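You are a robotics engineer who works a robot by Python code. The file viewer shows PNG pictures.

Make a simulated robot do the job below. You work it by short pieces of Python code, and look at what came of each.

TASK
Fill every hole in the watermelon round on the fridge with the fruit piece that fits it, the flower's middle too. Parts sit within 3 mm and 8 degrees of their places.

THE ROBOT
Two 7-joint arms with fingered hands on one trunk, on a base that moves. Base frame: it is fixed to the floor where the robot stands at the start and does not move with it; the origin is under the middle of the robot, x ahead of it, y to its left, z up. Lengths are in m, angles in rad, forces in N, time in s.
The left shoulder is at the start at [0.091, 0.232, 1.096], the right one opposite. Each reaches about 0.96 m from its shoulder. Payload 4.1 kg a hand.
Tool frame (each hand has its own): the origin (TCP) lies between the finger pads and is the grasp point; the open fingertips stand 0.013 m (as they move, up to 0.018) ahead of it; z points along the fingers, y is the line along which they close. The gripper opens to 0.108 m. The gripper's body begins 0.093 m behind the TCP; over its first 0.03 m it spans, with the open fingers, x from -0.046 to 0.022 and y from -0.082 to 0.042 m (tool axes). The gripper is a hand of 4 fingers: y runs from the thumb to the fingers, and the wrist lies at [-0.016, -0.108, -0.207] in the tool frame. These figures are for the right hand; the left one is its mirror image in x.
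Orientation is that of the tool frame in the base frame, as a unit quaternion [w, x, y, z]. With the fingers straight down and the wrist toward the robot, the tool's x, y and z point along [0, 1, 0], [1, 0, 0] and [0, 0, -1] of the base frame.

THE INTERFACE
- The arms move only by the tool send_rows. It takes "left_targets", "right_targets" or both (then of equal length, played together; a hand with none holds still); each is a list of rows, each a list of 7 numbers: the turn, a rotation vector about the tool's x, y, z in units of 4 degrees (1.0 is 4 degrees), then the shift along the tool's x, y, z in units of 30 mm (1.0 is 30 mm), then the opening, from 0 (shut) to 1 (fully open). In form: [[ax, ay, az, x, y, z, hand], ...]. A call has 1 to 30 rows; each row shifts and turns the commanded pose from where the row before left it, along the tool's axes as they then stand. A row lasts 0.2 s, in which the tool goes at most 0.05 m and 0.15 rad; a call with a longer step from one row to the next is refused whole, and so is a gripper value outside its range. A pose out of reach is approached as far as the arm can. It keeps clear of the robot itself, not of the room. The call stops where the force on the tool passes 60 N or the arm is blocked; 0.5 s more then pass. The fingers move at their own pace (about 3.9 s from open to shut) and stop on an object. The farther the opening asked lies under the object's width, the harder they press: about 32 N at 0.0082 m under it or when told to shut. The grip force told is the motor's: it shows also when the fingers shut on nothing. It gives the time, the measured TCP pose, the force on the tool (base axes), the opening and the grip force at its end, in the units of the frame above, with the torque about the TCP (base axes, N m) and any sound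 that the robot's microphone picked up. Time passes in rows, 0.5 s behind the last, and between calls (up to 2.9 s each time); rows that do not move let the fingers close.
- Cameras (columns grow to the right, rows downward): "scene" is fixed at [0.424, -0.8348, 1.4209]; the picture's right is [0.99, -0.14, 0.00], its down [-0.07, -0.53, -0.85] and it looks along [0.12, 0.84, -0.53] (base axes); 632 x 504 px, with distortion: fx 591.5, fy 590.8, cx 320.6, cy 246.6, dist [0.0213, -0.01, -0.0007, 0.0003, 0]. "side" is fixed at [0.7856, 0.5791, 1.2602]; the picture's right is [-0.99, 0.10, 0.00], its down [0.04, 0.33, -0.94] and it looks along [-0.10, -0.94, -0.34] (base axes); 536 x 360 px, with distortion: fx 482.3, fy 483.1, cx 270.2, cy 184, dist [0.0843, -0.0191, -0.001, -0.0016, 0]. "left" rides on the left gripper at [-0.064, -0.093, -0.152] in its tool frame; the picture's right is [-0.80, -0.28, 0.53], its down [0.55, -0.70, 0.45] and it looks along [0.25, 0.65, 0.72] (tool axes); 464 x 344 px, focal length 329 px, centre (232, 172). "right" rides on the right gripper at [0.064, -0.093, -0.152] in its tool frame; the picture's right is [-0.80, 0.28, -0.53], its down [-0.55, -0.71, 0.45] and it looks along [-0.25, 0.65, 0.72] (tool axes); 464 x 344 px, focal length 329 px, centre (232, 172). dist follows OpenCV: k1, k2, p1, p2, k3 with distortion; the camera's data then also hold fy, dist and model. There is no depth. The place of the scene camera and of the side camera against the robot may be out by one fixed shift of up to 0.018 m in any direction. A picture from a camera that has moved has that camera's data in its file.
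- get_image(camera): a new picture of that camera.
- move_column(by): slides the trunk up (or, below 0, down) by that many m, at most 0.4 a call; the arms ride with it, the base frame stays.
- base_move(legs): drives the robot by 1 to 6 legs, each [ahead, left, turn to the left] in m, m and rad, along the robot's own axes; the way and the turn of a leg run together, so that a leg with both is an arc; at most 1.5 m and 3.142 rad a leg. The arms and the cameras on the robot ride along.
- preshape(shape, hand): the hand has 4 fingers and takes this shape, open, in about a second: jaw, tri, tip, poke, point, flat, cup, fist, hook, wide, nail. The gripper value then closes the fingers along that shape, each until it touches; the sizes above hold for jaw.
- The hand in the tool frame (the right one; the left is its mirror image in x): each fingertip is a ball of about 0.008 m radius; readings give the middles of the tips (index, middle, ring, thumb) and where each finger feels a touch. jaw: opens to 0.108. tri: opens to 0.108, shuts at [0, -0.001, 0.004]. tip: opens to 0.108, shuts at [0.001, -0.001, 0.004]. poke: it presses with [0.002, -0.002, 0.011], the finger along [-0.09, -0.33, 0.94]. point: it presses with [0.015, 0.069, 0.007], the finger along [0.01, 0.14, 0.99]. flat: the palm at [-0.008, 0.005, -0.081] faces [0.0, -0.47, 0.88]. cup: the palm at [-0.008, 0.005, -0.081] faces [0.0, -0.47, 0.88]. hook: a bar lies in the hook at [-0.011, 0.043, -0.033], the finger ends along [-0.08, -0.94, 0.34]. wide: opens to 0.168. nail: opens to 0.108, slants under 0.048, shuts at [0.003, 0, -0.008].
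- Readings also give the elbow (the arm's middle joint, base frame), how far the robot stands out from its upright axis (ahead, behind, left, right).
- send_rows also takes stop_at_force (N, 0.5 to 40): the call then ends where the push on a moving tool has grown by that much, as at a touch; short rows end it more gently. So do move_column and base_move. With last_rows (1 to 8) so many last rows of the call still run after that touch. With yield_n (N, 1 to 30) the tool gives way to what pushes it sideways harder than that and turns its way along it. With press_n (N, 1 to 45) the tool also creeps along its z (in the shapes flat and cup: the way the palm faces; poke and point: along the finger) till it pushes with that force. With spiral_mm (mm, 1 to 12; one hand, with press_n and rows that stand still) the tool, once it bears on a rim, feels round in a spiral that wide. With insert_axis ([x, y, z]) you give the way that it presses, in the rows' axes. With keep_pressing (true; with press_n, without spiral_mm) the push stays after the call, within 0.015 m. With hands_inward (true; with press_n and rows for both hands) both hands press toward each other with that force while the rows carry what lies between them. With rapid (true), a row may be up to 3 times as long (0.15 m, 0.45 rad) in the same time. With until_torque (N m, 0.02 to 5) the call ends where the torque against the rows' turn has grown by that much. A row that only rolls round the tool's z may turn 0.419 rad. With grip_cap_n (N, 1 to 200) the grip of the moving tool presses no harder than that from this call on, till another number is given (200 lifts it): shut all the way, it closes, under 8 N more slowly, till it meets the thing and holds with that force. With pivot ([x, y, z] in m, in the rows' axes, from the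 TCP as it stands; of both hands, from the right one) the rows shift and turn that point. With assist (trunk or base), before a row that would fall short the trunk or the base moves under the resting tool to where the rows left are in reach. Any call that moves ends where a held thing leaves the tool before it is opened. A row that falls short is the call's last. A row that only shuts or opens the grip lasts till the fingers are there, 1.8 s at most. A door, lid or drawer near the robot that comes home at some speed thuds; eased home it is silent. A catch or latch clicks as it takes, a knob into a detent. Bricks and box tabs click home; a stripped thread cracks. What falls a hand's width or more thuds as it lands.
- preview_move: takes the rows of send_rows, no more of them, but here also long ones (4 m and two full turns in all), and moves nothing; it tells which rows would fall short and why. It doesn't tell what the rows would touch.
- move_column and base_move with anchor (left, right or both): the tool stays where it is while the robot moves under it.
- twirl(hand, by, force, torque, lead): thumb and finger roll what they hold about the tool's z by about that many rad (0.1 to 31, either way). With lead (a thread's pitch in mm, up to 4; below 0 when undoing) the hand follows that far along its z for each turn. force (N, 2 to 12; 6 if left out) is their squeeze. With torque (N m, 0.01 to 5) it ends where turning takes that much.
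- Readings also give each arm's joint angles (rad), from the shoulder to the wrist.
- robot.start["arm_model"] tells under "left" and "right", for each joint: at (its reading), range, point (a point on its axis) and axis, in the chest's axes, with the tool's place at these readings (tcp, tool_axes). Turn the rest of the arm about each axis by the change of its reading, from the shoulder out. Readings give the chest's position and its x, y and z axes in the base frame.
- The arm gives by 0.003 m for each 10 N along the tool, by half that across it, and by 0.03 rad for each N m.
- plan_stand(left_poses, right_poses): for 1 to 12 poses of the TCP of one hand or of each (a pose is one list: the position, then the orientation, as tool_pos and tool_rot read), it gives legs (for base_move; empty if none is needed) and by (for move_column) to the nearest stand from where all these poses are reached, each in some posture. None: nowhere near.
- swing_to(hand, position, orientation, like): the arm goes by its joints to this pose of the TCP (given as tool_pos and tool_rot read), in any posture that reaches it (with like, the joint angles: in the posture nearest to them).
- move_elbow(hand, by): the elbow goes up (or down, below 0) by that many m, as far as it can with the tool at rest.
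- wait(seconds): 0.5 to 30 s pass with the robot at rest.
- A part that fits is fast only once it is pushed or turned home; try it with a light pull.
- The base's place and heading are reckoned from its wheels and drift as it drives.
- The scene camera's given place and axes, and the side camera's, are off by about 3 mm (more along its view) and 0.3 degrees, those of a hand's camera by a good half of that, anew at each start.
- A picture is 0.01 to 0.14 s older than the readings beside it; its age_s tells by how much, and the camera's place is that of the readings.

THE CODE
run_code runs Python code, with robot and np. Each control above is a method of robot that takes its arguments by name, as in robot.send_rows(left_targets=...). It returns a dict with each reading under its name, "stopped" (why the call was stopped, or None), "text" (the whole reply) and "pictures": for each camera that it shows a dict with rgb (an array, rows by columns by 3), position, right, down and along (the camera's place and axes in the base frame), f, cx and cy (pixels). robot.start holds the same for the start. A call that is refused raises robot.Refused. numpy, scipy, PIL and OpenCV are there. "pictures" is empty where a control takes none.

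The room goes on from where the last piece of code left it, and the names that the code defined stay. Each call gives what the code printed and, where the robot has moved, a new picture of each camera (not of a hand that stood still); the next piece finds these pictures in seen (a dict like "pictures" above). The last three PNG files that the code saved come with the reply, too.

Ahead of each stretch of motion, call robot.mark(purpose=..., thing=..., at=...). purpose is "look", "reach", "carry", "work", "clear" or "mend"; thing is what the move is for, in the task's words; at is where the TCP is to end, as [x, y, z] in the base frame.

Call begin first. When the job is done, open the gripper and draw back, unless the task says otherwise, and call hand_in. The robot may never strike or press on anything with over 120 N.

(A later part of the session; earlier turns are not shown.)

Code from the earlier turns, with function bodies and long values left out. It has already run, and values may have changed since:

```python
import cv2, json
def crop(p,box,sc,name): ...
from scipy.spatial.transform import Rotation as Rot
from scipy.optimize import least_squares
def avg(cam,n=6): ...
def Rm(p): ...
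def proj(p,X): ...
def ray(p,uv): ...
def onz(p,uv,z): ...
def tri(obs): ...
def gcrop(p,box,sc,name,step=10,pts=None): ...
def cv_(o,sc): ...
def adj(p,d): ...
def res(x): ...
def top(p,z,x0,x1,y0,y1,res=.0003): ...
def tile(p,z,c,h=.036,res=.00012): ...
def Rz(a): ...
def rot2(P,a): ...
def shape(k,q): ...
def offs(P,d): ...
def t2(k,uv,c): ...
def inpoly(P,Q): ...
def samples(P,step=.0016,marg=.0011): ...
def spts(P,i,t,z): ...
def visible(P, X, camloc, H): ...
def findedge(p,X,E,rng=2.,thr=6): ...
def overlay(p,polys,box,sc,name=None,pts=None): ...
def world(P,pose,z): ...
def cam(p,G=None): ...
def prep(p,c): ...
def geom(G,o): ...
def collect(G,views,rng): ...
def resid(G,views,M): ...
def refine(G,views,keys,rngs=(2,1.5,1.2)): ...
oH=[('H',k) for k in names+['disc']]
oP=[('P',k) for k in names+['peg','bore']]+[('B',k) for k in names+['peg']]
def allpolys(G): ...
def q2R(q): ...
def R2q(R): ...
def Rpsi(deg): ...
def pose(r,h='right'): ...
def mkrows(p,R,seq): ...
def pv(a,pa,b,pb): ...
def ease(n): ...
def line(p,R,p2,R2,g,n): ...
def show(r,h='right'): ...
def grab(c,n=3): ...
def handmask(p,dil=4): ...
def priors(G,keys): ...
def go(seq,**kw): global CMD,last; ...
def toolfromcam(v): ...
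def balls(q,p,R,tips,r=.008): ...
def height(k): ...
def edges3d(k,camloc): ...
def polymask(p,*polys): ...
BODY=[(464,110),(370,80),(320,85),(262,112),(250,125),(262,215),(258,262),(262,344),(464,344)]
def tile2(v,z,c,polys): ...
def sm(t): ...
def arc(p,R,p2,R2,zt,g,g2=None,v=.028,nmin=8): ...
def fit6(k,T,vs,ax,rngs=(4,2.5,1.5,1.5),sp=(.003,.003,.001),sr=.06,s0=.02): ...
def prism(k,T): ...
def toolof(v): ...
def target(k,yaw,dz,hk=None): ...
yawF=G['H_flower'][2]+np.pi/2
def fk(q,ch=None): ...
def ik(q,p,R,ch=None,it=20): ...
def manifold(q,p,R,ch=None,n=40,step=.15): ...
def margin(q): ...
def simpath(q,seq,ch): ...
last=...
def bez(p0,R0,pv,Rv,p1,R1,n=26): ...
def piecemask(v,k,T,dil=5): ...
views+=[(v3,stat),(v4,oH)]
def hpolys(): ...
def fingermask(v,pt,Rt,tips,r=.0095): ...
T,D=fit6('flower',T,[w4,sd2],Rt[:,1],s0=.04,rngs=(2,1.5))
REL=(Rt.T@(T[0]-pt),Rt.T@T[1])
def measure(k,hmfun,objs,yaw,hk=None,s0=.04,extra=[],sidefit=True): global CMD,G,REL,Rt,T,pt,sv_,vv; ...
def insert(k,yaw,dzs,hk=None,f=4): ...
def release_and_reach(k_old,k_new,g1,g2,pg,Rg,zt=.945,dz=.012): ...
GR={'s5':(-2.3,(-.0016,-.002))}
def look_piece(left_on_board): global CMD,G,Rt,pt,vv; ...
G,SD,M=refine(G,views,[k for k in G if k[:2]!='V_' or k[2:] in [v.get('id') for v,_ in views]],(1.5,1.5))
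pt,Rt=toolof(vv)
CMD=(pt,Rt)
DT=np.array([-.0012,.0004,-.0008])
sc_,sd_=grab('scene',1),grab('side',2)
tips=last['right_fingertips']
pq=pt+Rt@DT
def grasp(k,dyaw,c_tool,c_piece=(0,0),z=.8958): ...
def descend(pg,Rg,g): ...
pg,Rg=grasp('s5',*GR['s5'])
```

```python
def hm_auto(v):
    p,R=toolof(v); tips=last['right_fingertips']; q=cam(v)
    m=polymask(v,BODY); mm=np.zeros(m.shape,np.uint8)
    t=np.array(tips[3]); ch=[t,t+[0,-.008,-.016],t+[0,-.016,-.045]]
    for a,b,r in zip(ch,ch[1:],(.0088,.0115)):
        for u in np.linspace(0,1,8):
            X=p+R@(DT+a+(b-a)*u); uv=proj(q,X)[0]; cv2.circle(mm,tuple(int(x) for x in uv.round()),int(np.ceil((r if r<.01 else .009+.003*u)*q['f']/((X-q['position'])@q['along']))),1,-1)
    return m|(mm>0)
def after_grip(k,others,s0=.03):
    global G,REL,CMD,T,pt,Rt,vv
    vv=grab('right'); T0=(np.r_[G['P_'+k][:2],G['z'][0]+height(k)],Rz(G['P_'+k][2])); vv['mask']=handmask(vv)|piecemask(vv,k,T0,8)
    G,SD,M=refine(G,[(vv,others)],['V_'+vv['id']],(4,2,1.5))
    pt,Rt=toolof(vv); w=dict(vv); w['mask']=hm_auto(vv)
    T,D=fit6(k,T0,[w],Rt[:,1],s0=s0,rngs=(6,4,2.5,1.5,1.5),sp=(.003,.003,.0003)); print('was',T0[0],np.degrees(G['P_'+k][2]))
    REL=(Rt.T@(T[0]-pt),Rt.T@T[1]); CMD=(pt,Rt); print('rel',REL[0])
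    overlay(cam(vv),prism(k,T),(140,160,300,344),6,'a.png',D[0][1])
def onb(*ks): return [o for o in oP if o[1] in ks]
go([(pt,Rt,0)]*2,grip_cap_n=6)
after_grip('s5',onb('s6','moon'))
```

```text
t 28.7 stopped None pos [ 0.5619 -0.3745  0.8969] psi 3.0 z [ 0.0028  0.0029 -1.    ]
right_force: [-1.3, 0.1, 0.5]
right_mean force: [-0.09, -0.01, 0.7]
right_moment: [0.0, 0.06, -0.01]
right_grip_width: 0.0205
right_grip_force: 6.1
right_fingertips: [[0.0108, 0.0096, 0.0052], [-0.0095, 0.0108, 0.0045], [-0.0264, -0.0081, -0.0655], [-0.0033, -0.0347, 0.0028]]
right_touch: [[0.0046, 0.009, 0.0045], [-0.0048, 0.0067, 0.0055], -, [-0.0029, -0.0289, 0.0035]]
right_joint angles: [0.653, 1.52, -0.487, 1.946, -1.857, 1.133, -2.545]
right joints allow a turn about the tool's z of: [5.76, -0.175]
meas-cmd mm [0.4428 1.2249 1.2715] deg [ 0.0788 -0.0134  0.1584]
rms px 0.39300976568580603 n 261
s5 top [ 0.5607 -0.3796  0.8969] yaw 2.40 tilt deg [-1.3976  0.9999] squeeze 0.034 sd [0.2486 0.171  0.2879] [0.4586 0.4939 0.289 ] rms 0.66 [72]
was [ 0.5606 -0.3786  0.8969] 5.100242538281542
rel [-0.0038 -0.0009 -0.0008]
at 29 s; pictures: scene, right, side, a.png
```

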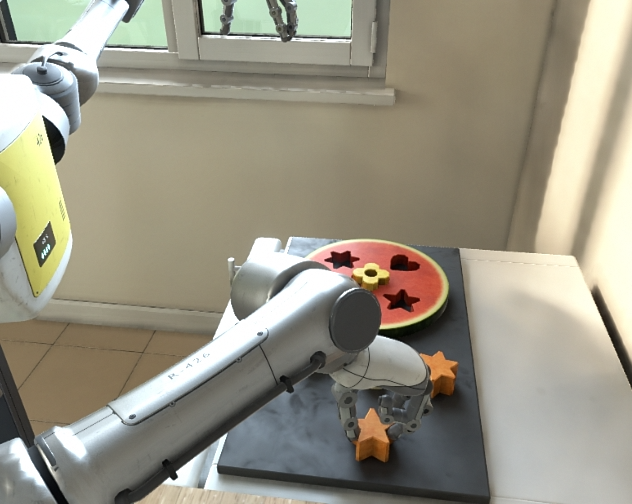

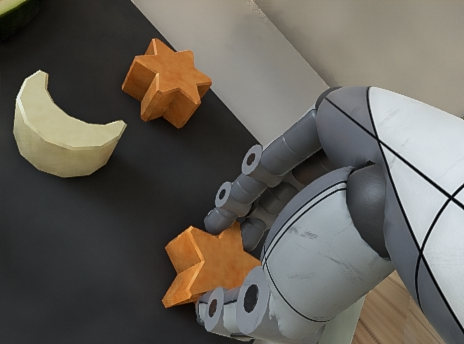

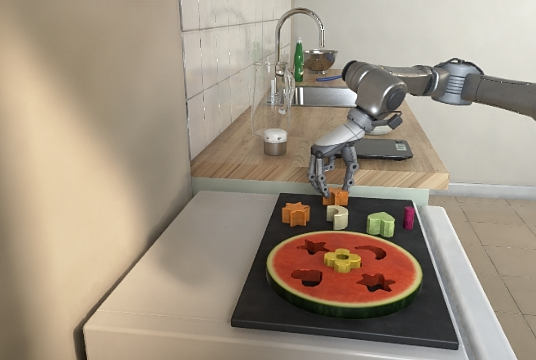

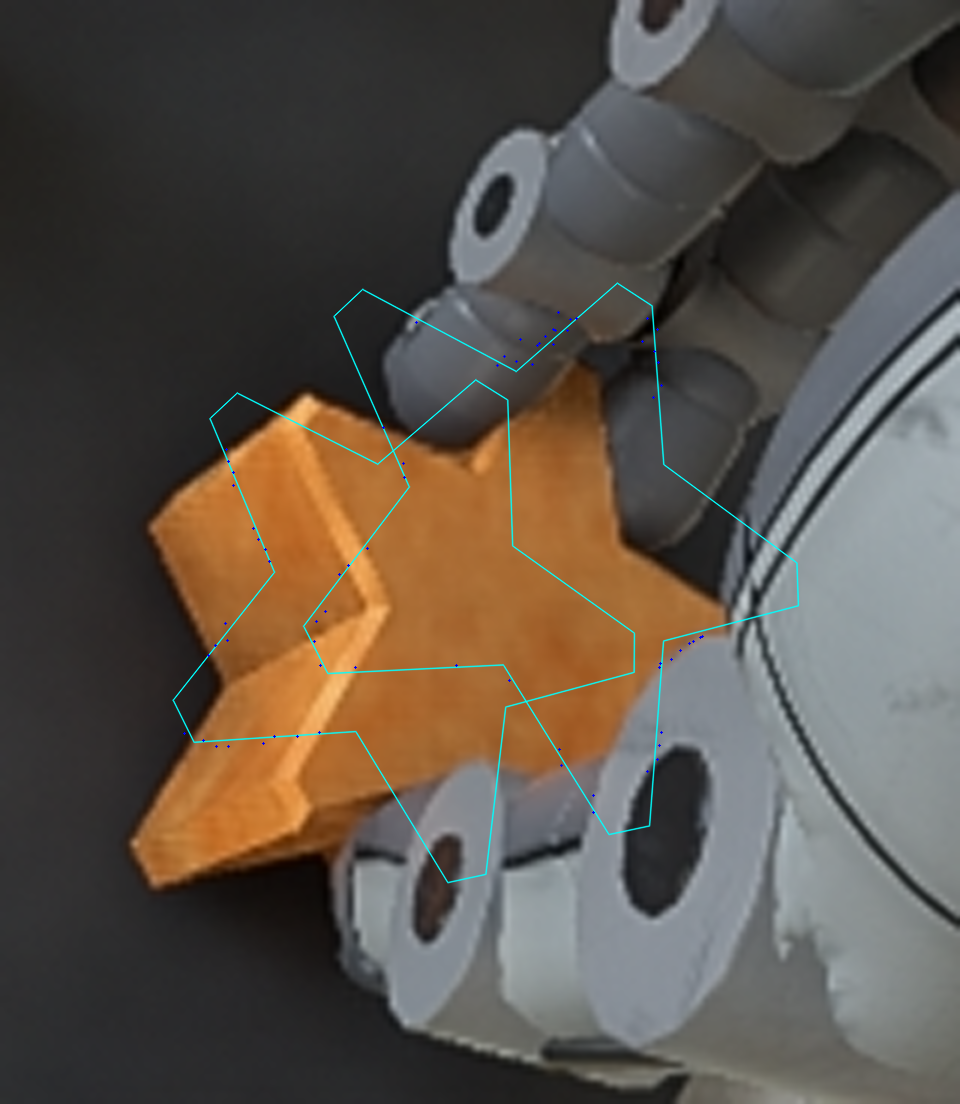

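```python
w=dict(vv); w['mask']=hm_auto(vv)
sc_=grab('scene',1); 
T0=(np.r_[(pt+Rt@[-.003,-.012,0])[:2],G['z'][2]],Rz(G['P_s5'][2]))
T,D=fit6('s5',T0,[w,sc_],Rt[:,1],s0=.08,rngs=(6,4,2.5,1.5,1.5),sp=(.003,.003,.001))
overlay(cam(vv),prism('s5',T),(140,160,300,344),6,'a.png',D[0][1]);overlay(cam(sc_),prism('s5',T),(325,370,465,475),8,'b.png');
```

```text
s5 top [ 0.55   -0.3798  0.8975] yaw 7.63 tilt deg [0.8081 0.4537] squeeze 0.044 sd [0.0571 0.0482 0.0802] [0.1661 0.1817 0.119 ] rms 0.85 [134, 212]
at 29 s; pictures: a.png, b.png
```

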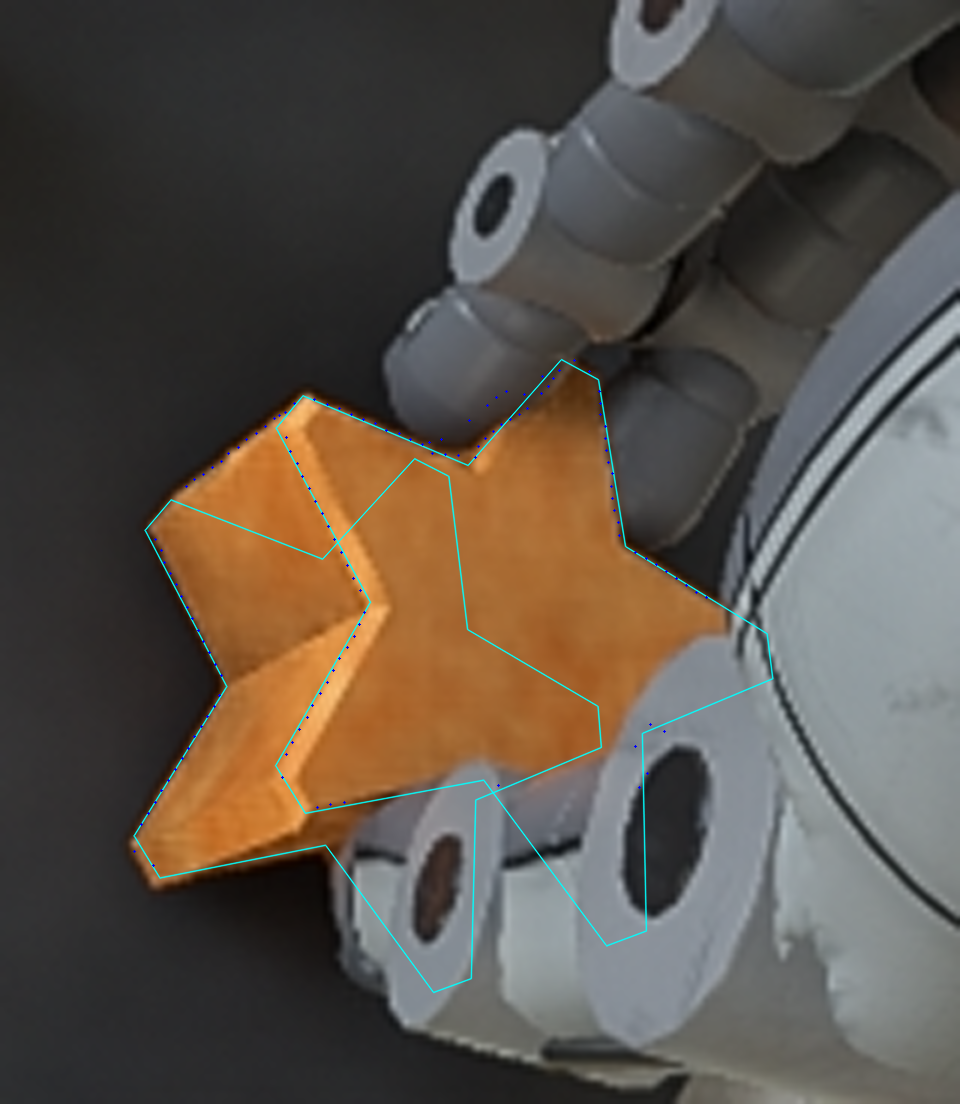

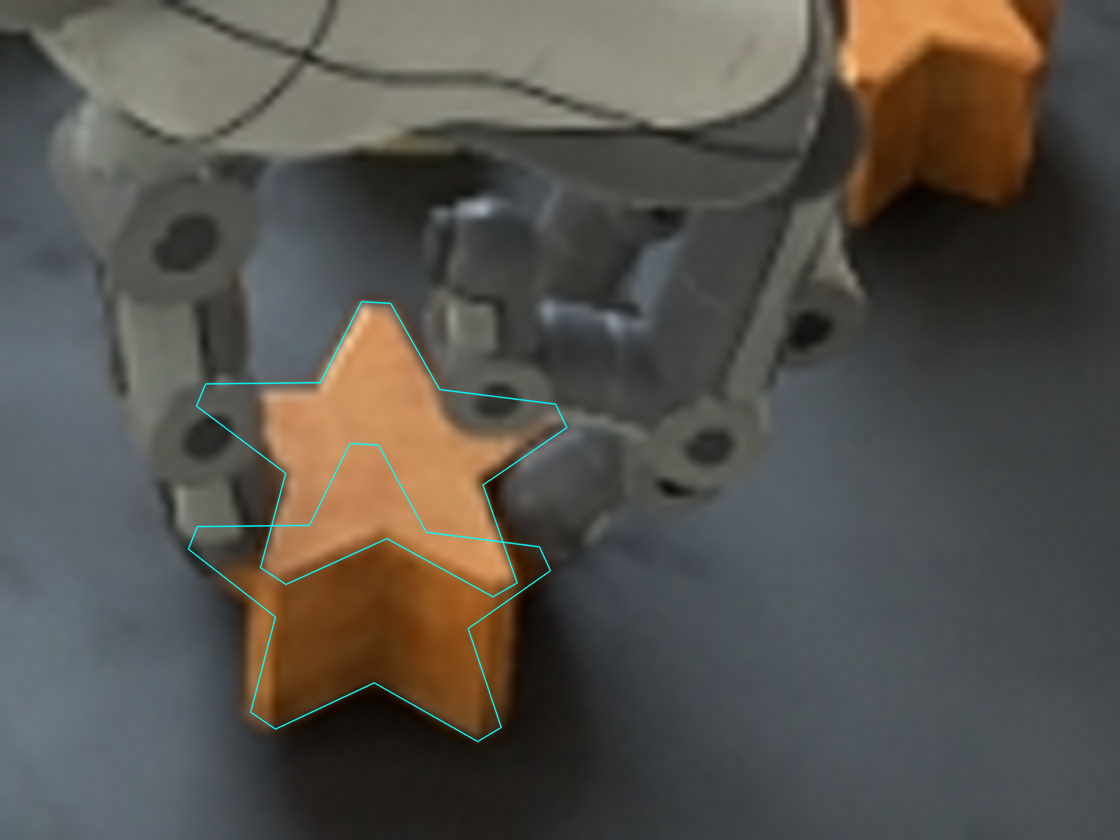

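```python
def fit6(k,T,vs,ax,rngs=(4,2.5,1.5,1.5),sp=(.003,.003,.001),sr=.06,s0=.02,zmin=None):
    p0,R0=T[:2]; x=np.zeros(9); x[6]=s0; Q=[cam(v) for v in vs]; bx=np.cross([0,0,1.],ax)
    def TT(x):
        R=Rot.from_rotvec(x[3:6]).as_matrix()@R0
        return p0+x[:3],R,(np.eye(3)-x[6]*np.outer(ax,ax)-x[7]*np.outer(bx,bx)-x[8]*(np.outer(ax,bx)+np.outer(bx,ax)))@R
    for rng in rngs:
        p,R,F=TT(x); D=[]
        for q in Q:
            X,E=edges3d(k,R.T@(q['position']-p)); uv,n,ok,g=findedge(q,X@F.T+p,E@F.T,rng if q['cam']=='right' else min(rng,2))
            if zmin: ok&=(X@F.T+p)[:,2]>zmin
            D.append((X[ok],uv[ok],n[ok],np.clip(g[ok]/40,.2,1)))
        def f(x):
            p,R,F=TT(x); r=np.concatenate([((proj(q,X@F.T+p)-uv)*n).sum(1)*w/.4 for q,(X,uv,n,w) in zip(Q,D) if len(X)])
            return np.r_[np.sign(r)*np.sqrt(np.log1p(r*r)),x[:3]/sp,x[3:6]/sr,(x[6]-s0)/(.03 if s0 else .001),x[7:]/(.008 if s0 else .001)]
        s_=least_squares(f,x,x_scale=.001); x=s_.x
    sd=np.sqrt(np.diag(np.linalg.inv(s_.jac.T@s_.jac))); p,R,F=TT(x)
    print(k,'top',p,'yaw %.2f'%np.degrees(np.arctan2(R[1,0],R[0,0])),'tilt deg',np.degrees(R[:2,2]).round(2),'squeeze',x[6:].round(3),'sd',(sd[:3]*1e3).round(2),np.degrees(sd[3:6]).round(2),'rms %.2f'%np.sqrt(np.mean(s_.fun**2)),[len(d[0]) for d in D])
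    return (p,R,F),D
T,D=fit6('s5',(np.r_[T[0][:2],G['z'][2]],T[1]),[w],Rt[:,1],s0=.03,rngs=(2.5,1.5,1.5),sp=(.003,.003,.0002))
REL=(Rt.T@(T[0]-pt),Rt.T@T[1]); CMD=(pt,Rt); print(REL[0])
def carry(k,thing,yaw,hk=None,dz=.029,zt=.95):
    p0,R0=CMD; ph,Rh=target(k,yaw,dz,hk)
    robot.mark(purpose='carry',thing=thing,at=list(target(k,yaw,.003,hk)[0]))
    go(arc(p0,R0,ph,Rh,zt,0,v=.022))
yaw5=G['H_s5'][2]
carry('s5','five-pointed star piece',yaw5)
def seated(k,yaw,hk=None): return (np.r_[G['H_'+(hk or k)][:2],G['z'][0]+height(k)],Rz(yaw))
placed=[('flower',seated('flower',yawF))]
def freeH(): return [o for o in oH if o[1] not in [k for k,_ in placed]]
measure('s5',hm_auto,freeH(),yaw5,s0=.03,extra=placed)
```

```text
s5 top [ 0.5499 -0.3798  0.8969] yaw 7.68 tilt deg [0.01 0.09] squeeze [ 0.007  0.016 -0.008] sd [0.13 0.1  0.2 ] [0.16 0.21 0.16] rms 0.50 [139]
[-0.0035 -0.0117 -0.0008]
t 32.4 stopped None pos [ 0.6574 -0.1381  0.9218] psi -5.43 z [-0.0016 -0.0042 -1.    ]
right_force: [-0.5, 0.0, -1.7]
right_moment: [0.01, 0.01, 0.01]
right_grip_width: 0.0202
right_grip_force: 5.9
right_fingertips: [[0.0096, 0.0113, 0.0053], [-0.0095, 0.0108, 0.0045], [-0.027, -0.005, -0.0718], [-0.0033, -0.0347, 0.0028]]
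right_touch: [[0.005, 0.0089, 0.005], [-0.0042, 0.0085, 0.0047], -, [-0.0041, -0.028, 0.003]]
right_joint angles: [1.223, 0.862, -0.78, 1.759, -2.222, 1.644, -2.093]
right joints allow a turn about the tool's z of: [5.585, -0.698]
meas-cmd mm [ 1.8191  2.2837 -3.3907] deg [-0.3638  0.2432  0.2682]
rms px 0.19724086979029287 n 111
V [ 0.0004  0.0001 -0.0004 -0.0004 -0.0003  0.0001]
tool [ 0.6562 -0.1382  0.9222] pred [ 0.6442 -0.1406  0.9231]
s5 top [ 0.6442 -0.1405  0.9235] yaw -0.53 tilt deg [-0.57  0.05] squeeze [ 0.022  0.014 -0.003] sd [0.08 0.1  0.12] [0.15 0.2  0.18] rms 0.67 [137, 147]
bottom - hole mm [ 0.8793  2.1864 26.5796] yaw err 0.34081949194832645
at 32 s; pictures: scene, right, side, a.png, b.png
```

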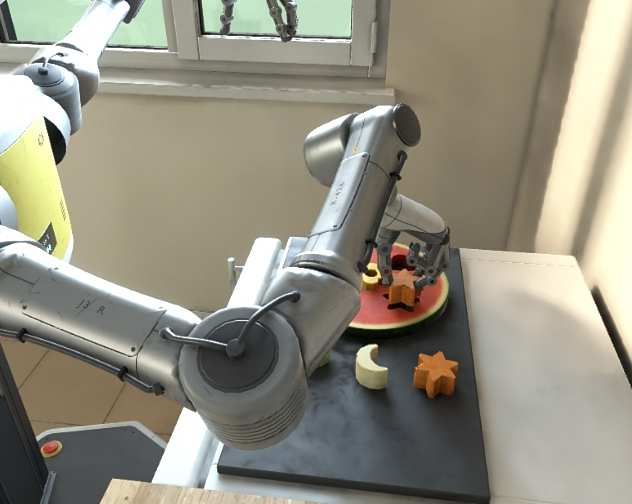

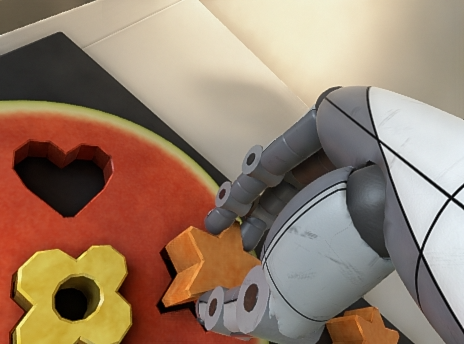

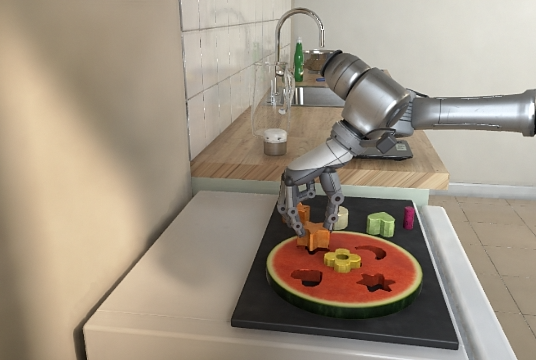

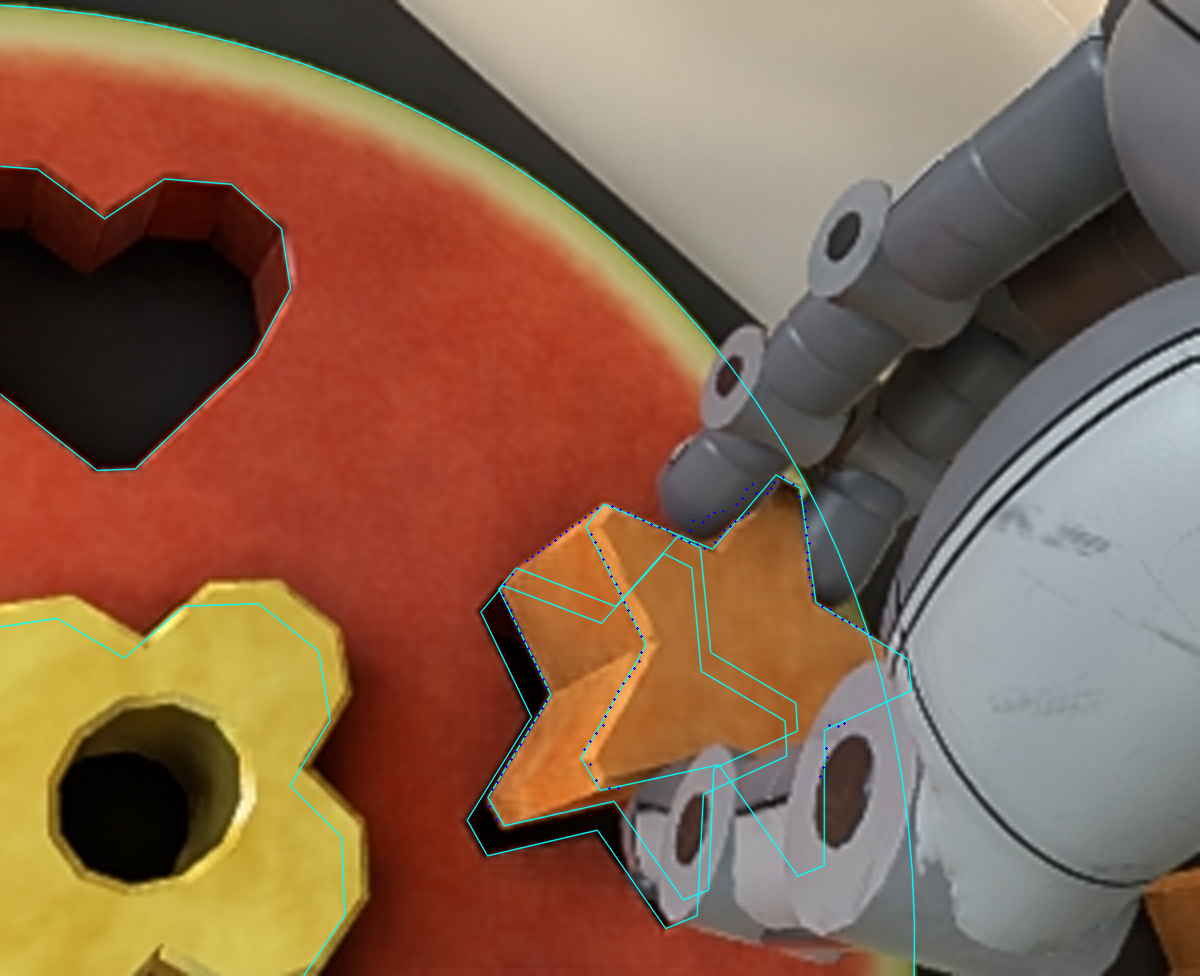

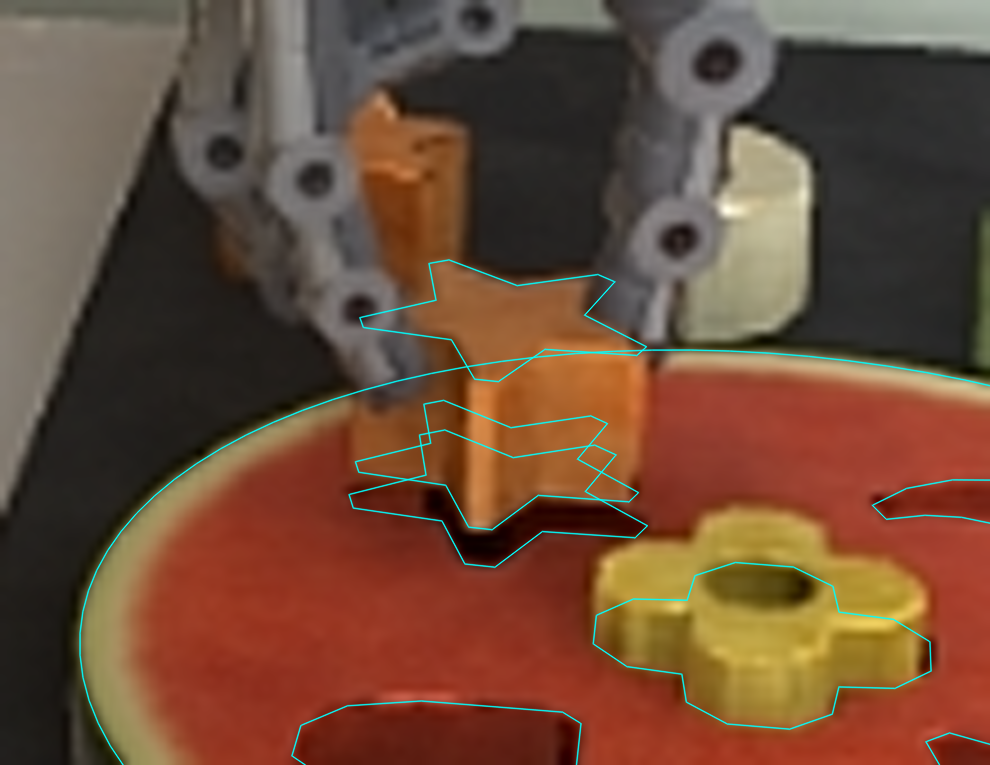

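```python
views.append((vv,freeH()))
go([target('s5',yaw5,d)+(0,) for d in (.0245,.0215)])
measure('s5',hm_auto,freeH(),yaw5,s0=.02,extra=placed)
```

```text
t 33.0 stopped None pos [ 0.6553 -0.1408  0.9171] psi -6.08 z [-0.0101 -0.0037 -0.9999]
right_force: [0.0, -1.4, -0.4]
right_moment: [0.02, 0.02, 0.0]
right_grip_width: 0.0202
right_grip_force: 6.4
right_fingertips: [[0.0096, 0.0113, 0.0053], [-0.0095, 0.0108, 0.0045], [-0.027, -0.005, -0.0718], [-0.0033, -0.0347, 0.0028]]
right_touch: [[0.0059, 0.0091, 0.0052], [-0.0051, 0.0094, 0.005], -, [-0.0034, -0.0274, 0.0031]]
right_joint angles: [1.216, 0.864, -0.784, 1.758, -2.22, 1.644, -2.089]
right joints allow a turn about the tool's z of: [5.585, -0.698]
meas-cmd mm [-0.3468 -0.2779  0.0564] deg [-0.1698 -0.085  -0.138 ]
rms px 0.2699075450859034 n 110
V [-0.0002 -0.     -0.0007 -0.0005 -0.0014  0.0006]
tool [ 0.6556 -0.1412  0.9172] pred [ 0.6436 -0.1434  0.9186]
s5 top [ 0.6435 -0.1434  0.9188] yaw -1.22 tilt deg [0.14 0.16] squeeze [ 0.02   0.01  -0.002] sd [0.08 0.11 0.11] [0.14 0.2  0.17] rms 0.66 [135, 145]
bottom - hole mm [-0.1549 -0.7046 21.8058] yaw err -0.3441970580842111
at 33 s; pictures: scene, right, side, a.png, b.png
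```

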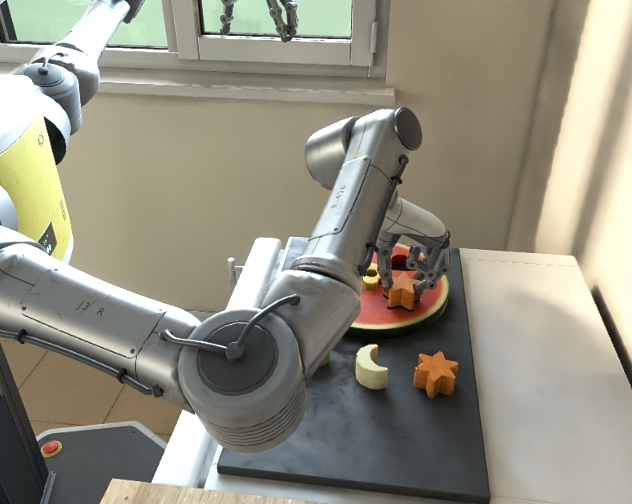

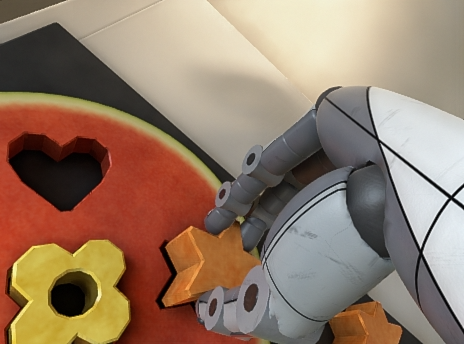

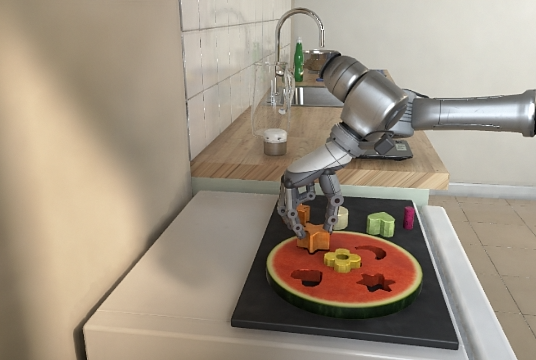

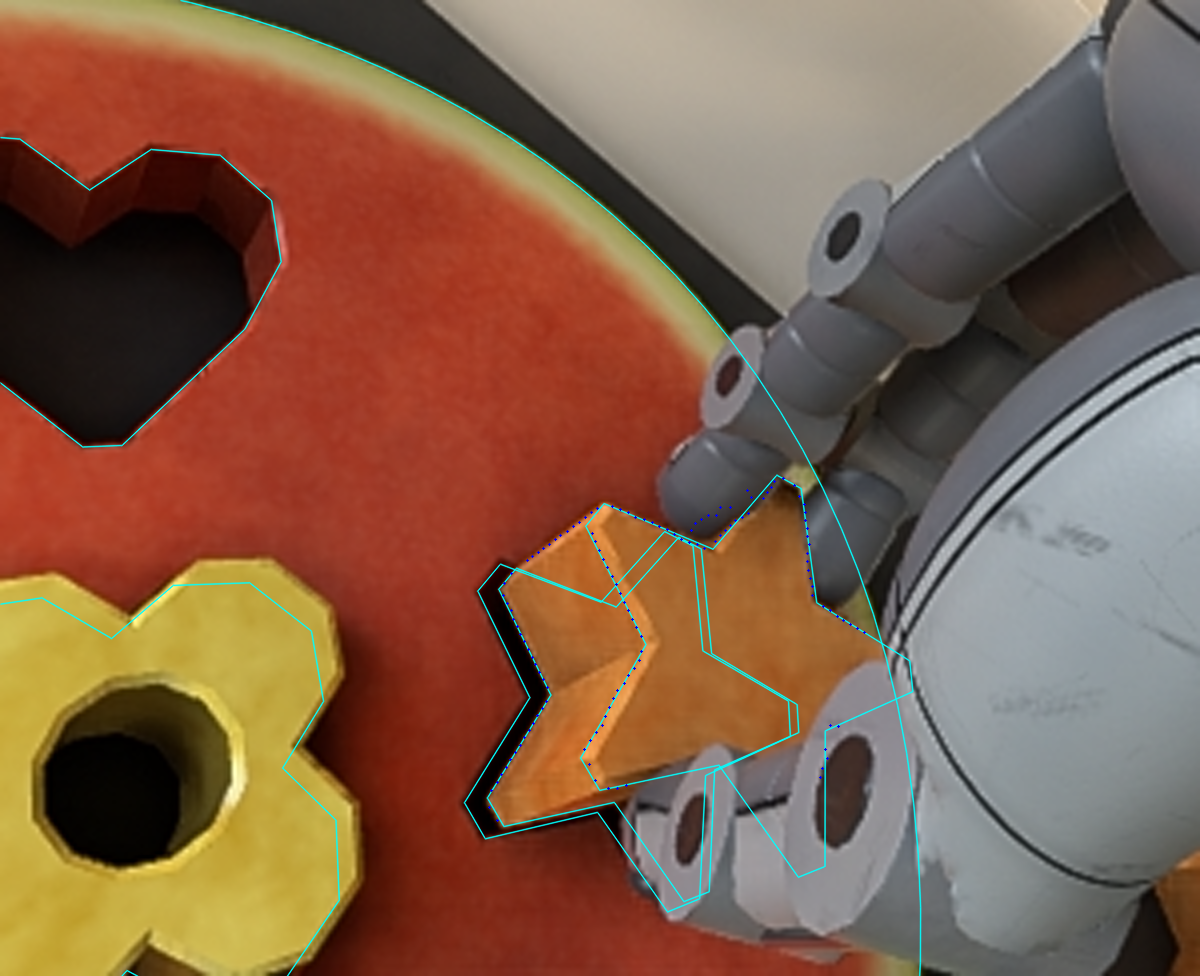

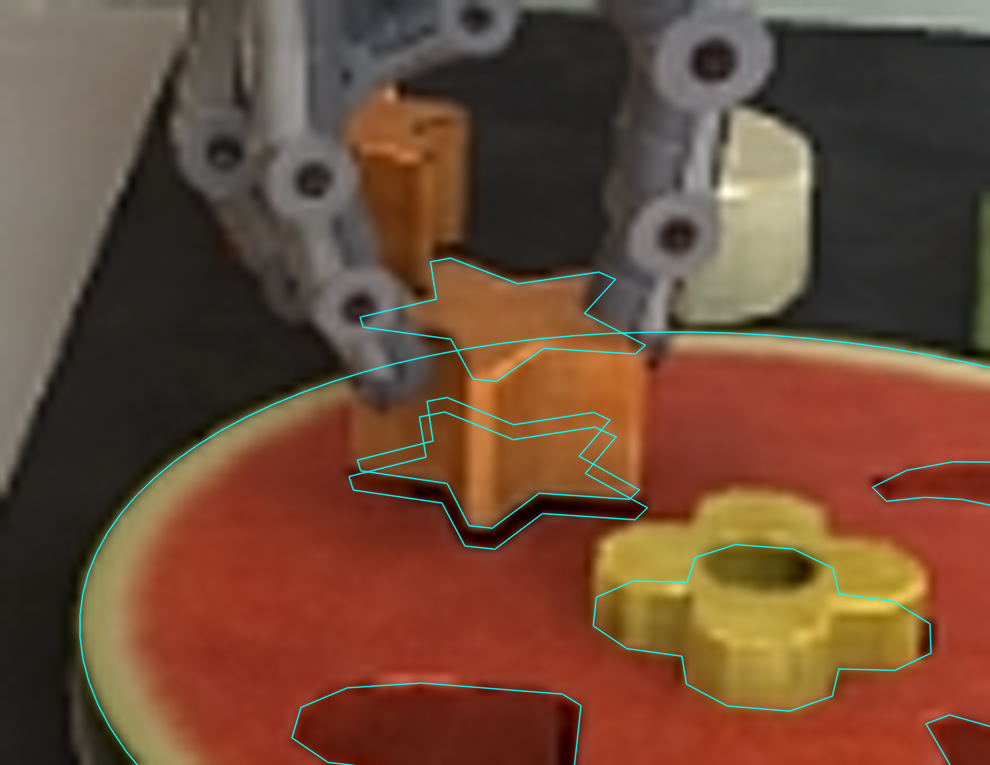

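```python
insert('s5',yaw5,[.0205,.018,.015,.011,.007,.0045,.0025])
def check(k,yaw,hk=None):
    global G,CMD,pt,Rt,vv
    vv=grab('right'); pt,Rt=toolof(vv); T=(pt+Rt@REL[0],Rt@REL[1]); hm=hm_auto(vv); vv['mask']=handmask(vv)|piecemask(vv,k,T,7)
    for kk,TT in placed: vv['mask']|=piecemask(vv,kk,TT,5)
    G,SD,M=refine(G,[(vv,[o for o in freeH() if o[1]!=k]+refs)],['V_'+vv['id']],(5,3,2,1.5))
    pt,Rt=toolof(vv); T=(pt+Rt@REL[0],Rt@REL[1]); w=dict(vv); w['mask']=hm; print('tool',pt,'pred',T[0])
    T,D=fit6(k,T,[w],Rt[:,1],s0=.03,zmin=G['z'][1]+.001,sp=(.003,.003,.0003)); CMD=(pt,Rt)
    print('top - place mm',(T[0]-seated(k,yaw,hk)[0])*1e3)
    overlay(cam(vv),hpolys()+prism(k,T)[:1],(40,100,340,344),4,'a.png')
refs=[]
check('s5',yaw5)
```

```text
t 34.7 stopped None pos [ 0.6563 -0.1394  0.8969] psi -6.08 z [-0.0101 -0.0037 -0.9999]
right_force: [0.8, -0.7, 0.6]
right_moment: [-0.04, -0.07, -0.01]
right_grip_width: 0.0203
right_grip_force: 6.3
right_fingertips: [[0.0096, 0.0113, 0.0053], [-0.0095, 0.0108, 0.0045], [-0.027, -0.005, -0.0718], [-0.0033, -0.0347, 0.0028]]
right_touch: [[0.006, 0.0104, 0.0065], [-0.0062, 0.0099, 0.0061], -, [-0.0035, -0.028, 0.0031]]
right_joint angles: [1.192, 0.859, -0.801, 1.761, -2.243, 1.618, -2.077]
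right joints allow a turn about the tool's z of: [5.585, -0.698]
meas-cmd mm [ 0.5881  1.0893 -1.0101] deg [-0.2673  0.0725 -0.3336]
rms px 0.22969186522371024 n 107
tool [ 0.6565 -0.1407  0.8977] pred [ 0.6444 -0.1429  0.8993]
s5 top [ 0.6444 -0.1427  0.8992] yaw -1.29 tilt deg [ 2.72 -0.68] squeeze [-0.005  0.013  0.004] sd [0.15 0.16 0.29] [0.71 1.05 0.29] rms 0.59 [93]
top - place mm [0.8559 0.0178 2.2699]
at 35 s; pictures: scene, right, side, a.png
```

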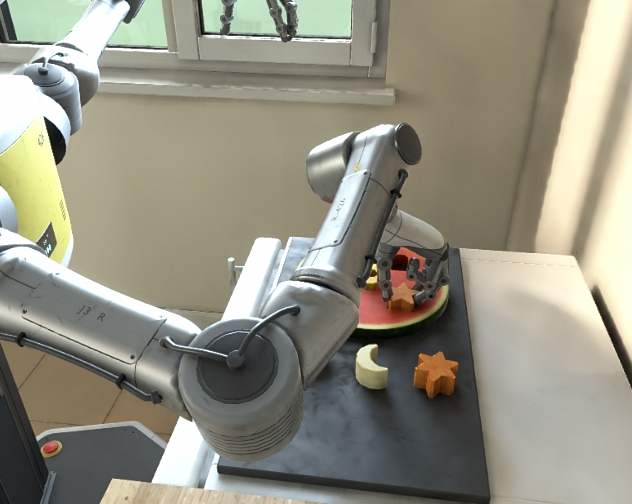

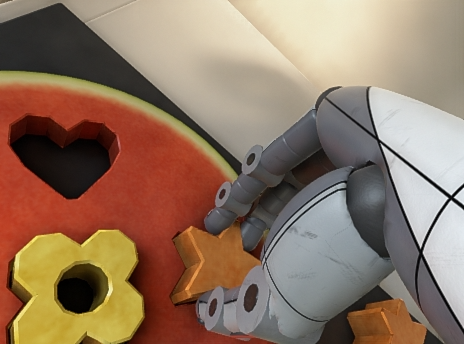

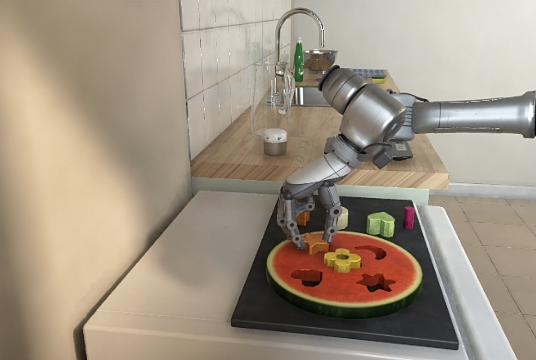

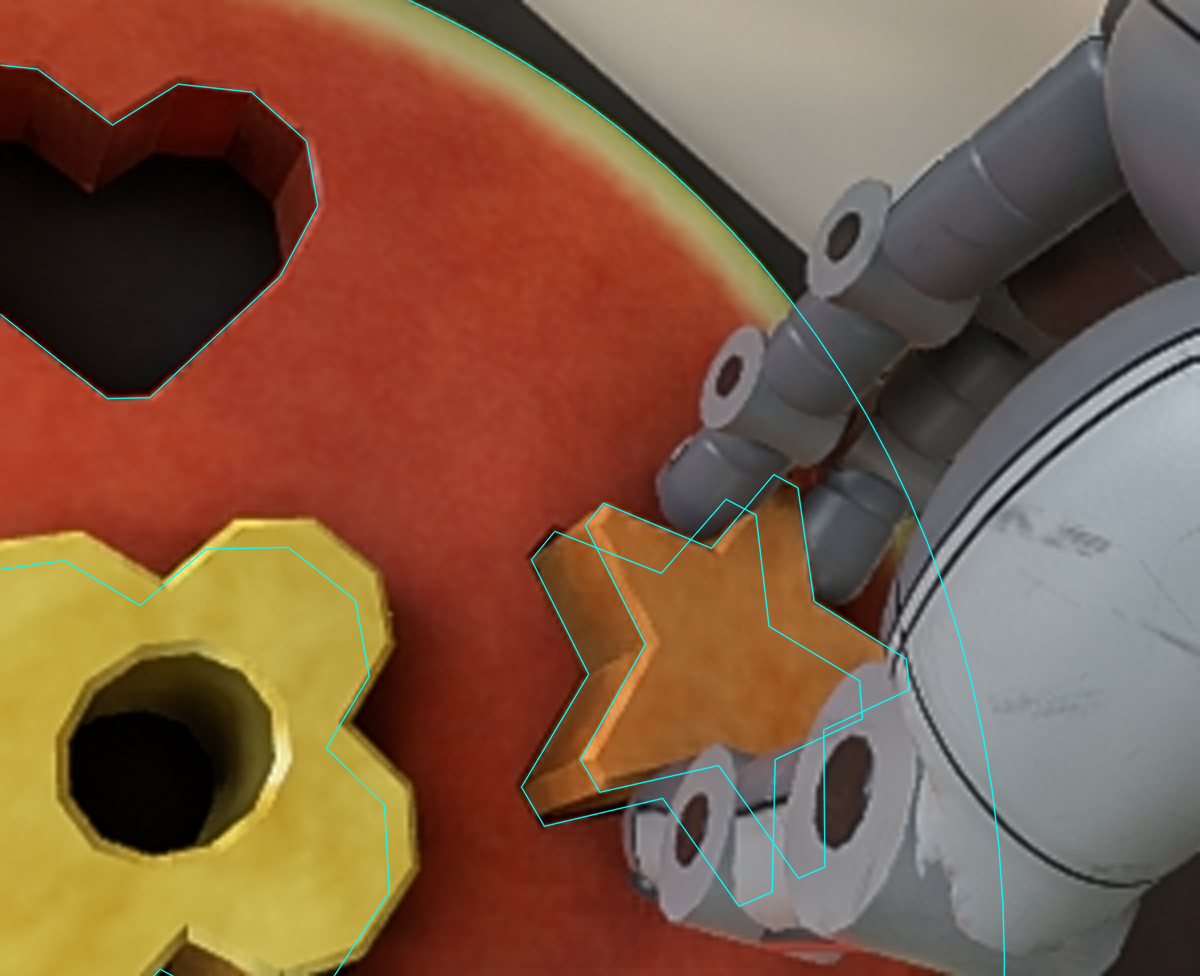

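```python
placed.append(('s5',seated('s5',yaw5)))
GR['s6']=(-30-2.2,(-.0017,-.0035))
pg,Rg=grasp('s6',*GR['s6'])
print(robot.preview_move(right_targets=mkrows(*CMD,[(CMD[0]+[0,0,.05],CMD[1],.58),(pg+[0,0,.05],Rg,.58),(pg,Rg,.58),(pg+[0,0,.055],Rg,.58),(np.r_[G['H_s6'][:2],.95],Rpsi(25),.58),(np.r_[G['H_s6'][:2],.897],Rpsi(25),.58)]))['text'])
release_and_reach('five-pointed star piece','six-pointed star piece',.58,.58,pg,Rg,zt=.935)
look_piece(['s6'])
print('to go (tool mm)',Rg.T@(pg-pt)*1e3)
```

```text
every row is in reach
right fingertips at the last pose, as now bent (base frame): [[0.578, -0.008, 0.892], [0.586, -0.026, 0.892], [0.579, -0.048, 0.968], [0.543, -0.039, 0.894]]
every row is in reach
t 36.2 stopped None pos [ 0.6568 -0.1394  0.8989] psi -6.08 z [-0.0101 -0.0037 -0.9999]
right_force: [-0.3, -0.2, 0.4]
right_moment: [0.0, 0.01, -0.02]
right_grip_width: 0.0636
right_grip_force: 0.1
right_fingertips: [[0.0087, 0.0385, 0.0043], [-0.0088, 0.0392, 0.0044], [-0.0269, -0.0075, -0.0606], [-0.0049, -0.0394, 0.003]]
right_joint angles: [1.194, 0.86, -0.801, 1.763, -2.241, 1.618, -2.077]
right joints allow a turn about the tool's z of: [5.585, -0.698]
meas-cmd mm [0.2928 1.3046 0.1642] deg [-0.2044 -0.0932 -0.0194]
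t 38.6 stopped None pos [ 0.6535 -0.2927  0.9066] psi -28.41 z [-0.0031  0.0052 -1.    ]
right_force: [0.4, 0.2, -0.4]
right_moment: [0.0, -0.02, 0.0]
right_grip_width: 0.0636
right_grip_force: 0.0
right_fingertips: [[0.0087, 0.0385, 0.0043], [-0.0088, 0.0392, 0.0044], [-0.0269, -0.0075, -0.0606], [-0.0049, -0.0394, 0.003]]
right_joint angles: [1.082, 1.094, -0.717, 1.778, -2.246, 1.689, -1.925]
right joints allow a turn about the tool's z of: [5.411, -0.873]
meas-cmd mm [-1.0847  0.2474 -0.4   ] deg [0.2961 0.1747 0.5139]
rms px 0.2353827076899498 n 106
V [ 0.0004 -0.0003  0.0001  0.0007  0.0009 -0.0004]
tool [ 0.6546 -0.2917  0.9068] psi -28.562171050076852 read [ 0.6535 -0.2927  0.9066]
to go (tool mm) [-1.1032  0.5602 11.7741]
at 39 s; pictures: scene, right, side, a.png
```

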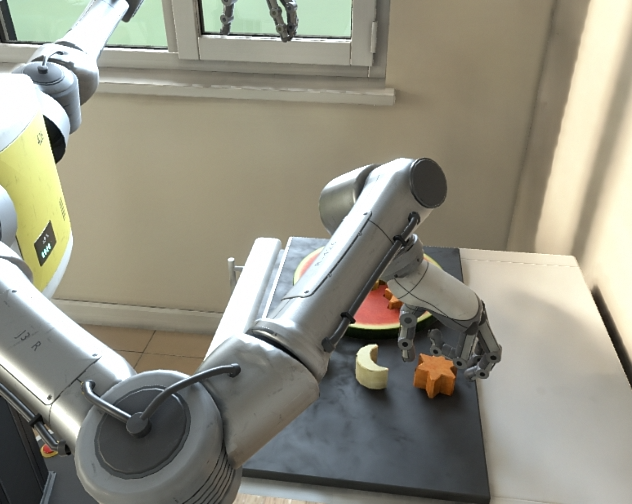

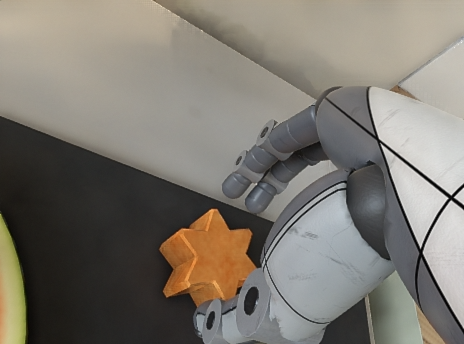

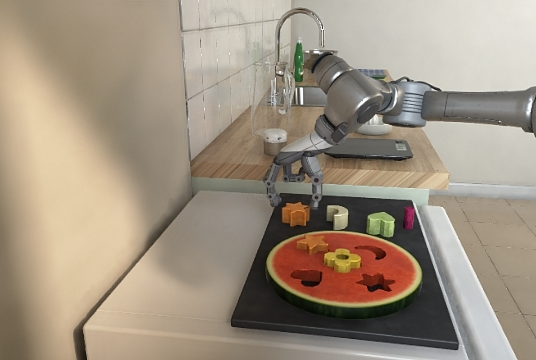

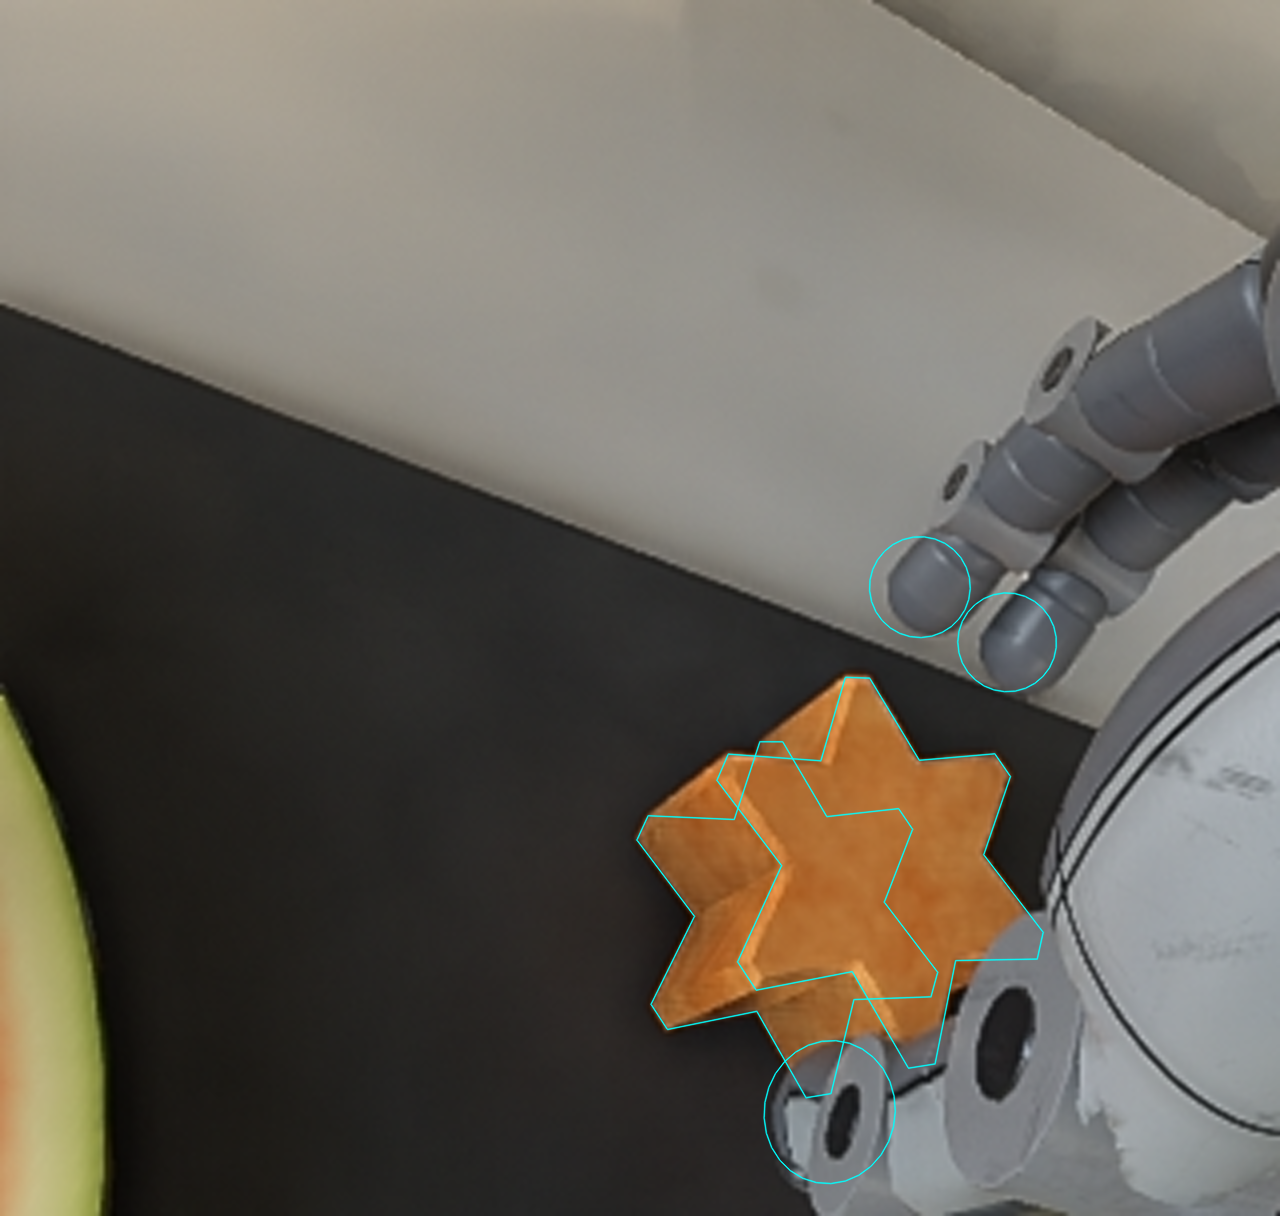

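```python
descend(pg,Rg,.58); look_piece(['s6']); e=Rg.T@(pg-pt); print('to go (tool mm)',e*1e3)
if abs(e[0])<.0007 and np.abs(e).max()<.0015:
    go([(pt,Rt,0)]*2,grip_cap_n=6)
    after_grip('s6',[('H','disc')])
```

```text
t 39.7 stopped None pos [ 0.6552 -0.2942  0.8954] psi -28.98 z [ 0.0055 -0.0014 -1.    ]
right_force: [-0.6, 0.0, -0.6]
right_moment: [0.0, -0.03, -0.01]
right_grip_width: 0.0636
right_grip_force: 0.0
right_fingertips: [[0.0087, 0.0385, 0.0043], [-0.0088, 0.0392, 0.0044], [-0.0269, -0.0075, -0.0606], [-0.0049, -0.0394, 0.003]]
right_joint angles: [1.063, 1.094, -0.726, 1.789, -2.265, 1.674, -1.906]
right joints allow a turn about the tool's z of: [5.236, -0.873]
meas-cmd mm [ 0.6153 -1.2526  0.4   ] deg [-0.0809 -0.3137 -0.0555]
rms px 0.23682971765002164 n 103
V [ 0.0011  0.0003 -0.0002 -0.0006  0.0015 -0.0004]
tool [ 0.6546 -0.2937  0.8955] psi -29.042621423244885 read [ 0.6552 -0.2942  0.8954]
to go (tool mm) [ 0.6578 -0.3334  0.4772]
t 41.8 stopped None pos [ 0.6552 -0.2942  0.8955] psi -28.98 z [ 0.0055 -0.0014 -1.    ]
right_force: [-0.5, -0.2, 1.2]
right_mean force: [0.07, -0.04, -0.02]
right_moment: [0.0, 0.0, 0.01]
right_grip_width: 0.0394
right_grip_force: 2.9
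right_fingertips: [[0.009, 0.0225, 0.0041], [-0.0087, 0.027, 0.0032], [-0.0274, -0.0068, -0.0649], [-0.0019, -0.0299, 0.0029]]
right_touch: [-, [-0.0076, 0.022, 0.0036], -, [-0.0027, -0.0246, 0.0036]]
right_joint angles: [1.065, 1.094, -0.726, 1.789, -2.267, 1.674, -1.906]
right joints allow a turn about the tool's z of: [5.236, -0.873]
meas-cmd mm [ 0.6415 -0.5156  0.0228] deg [0.0174 0.0044 0.0665]
rms px 0.2644888281055938 n 6
s6 top [ 0.6514 -0.293   0.8971] yaw 10.56 tilt deg [ 2.35 -3.57] squeeze [ 0.032 -0.009 -0.006] sd [0.11 0.2  0.29] [0.18 0.24 0.18] rms 0.71 [144]
was [ 0.6505 -0.294   0.8969] 3.2794862135413543
rel [-0.0011 -0.0037 -0.0021]
at 42 s; pictures: scene, right, side, a.png
```

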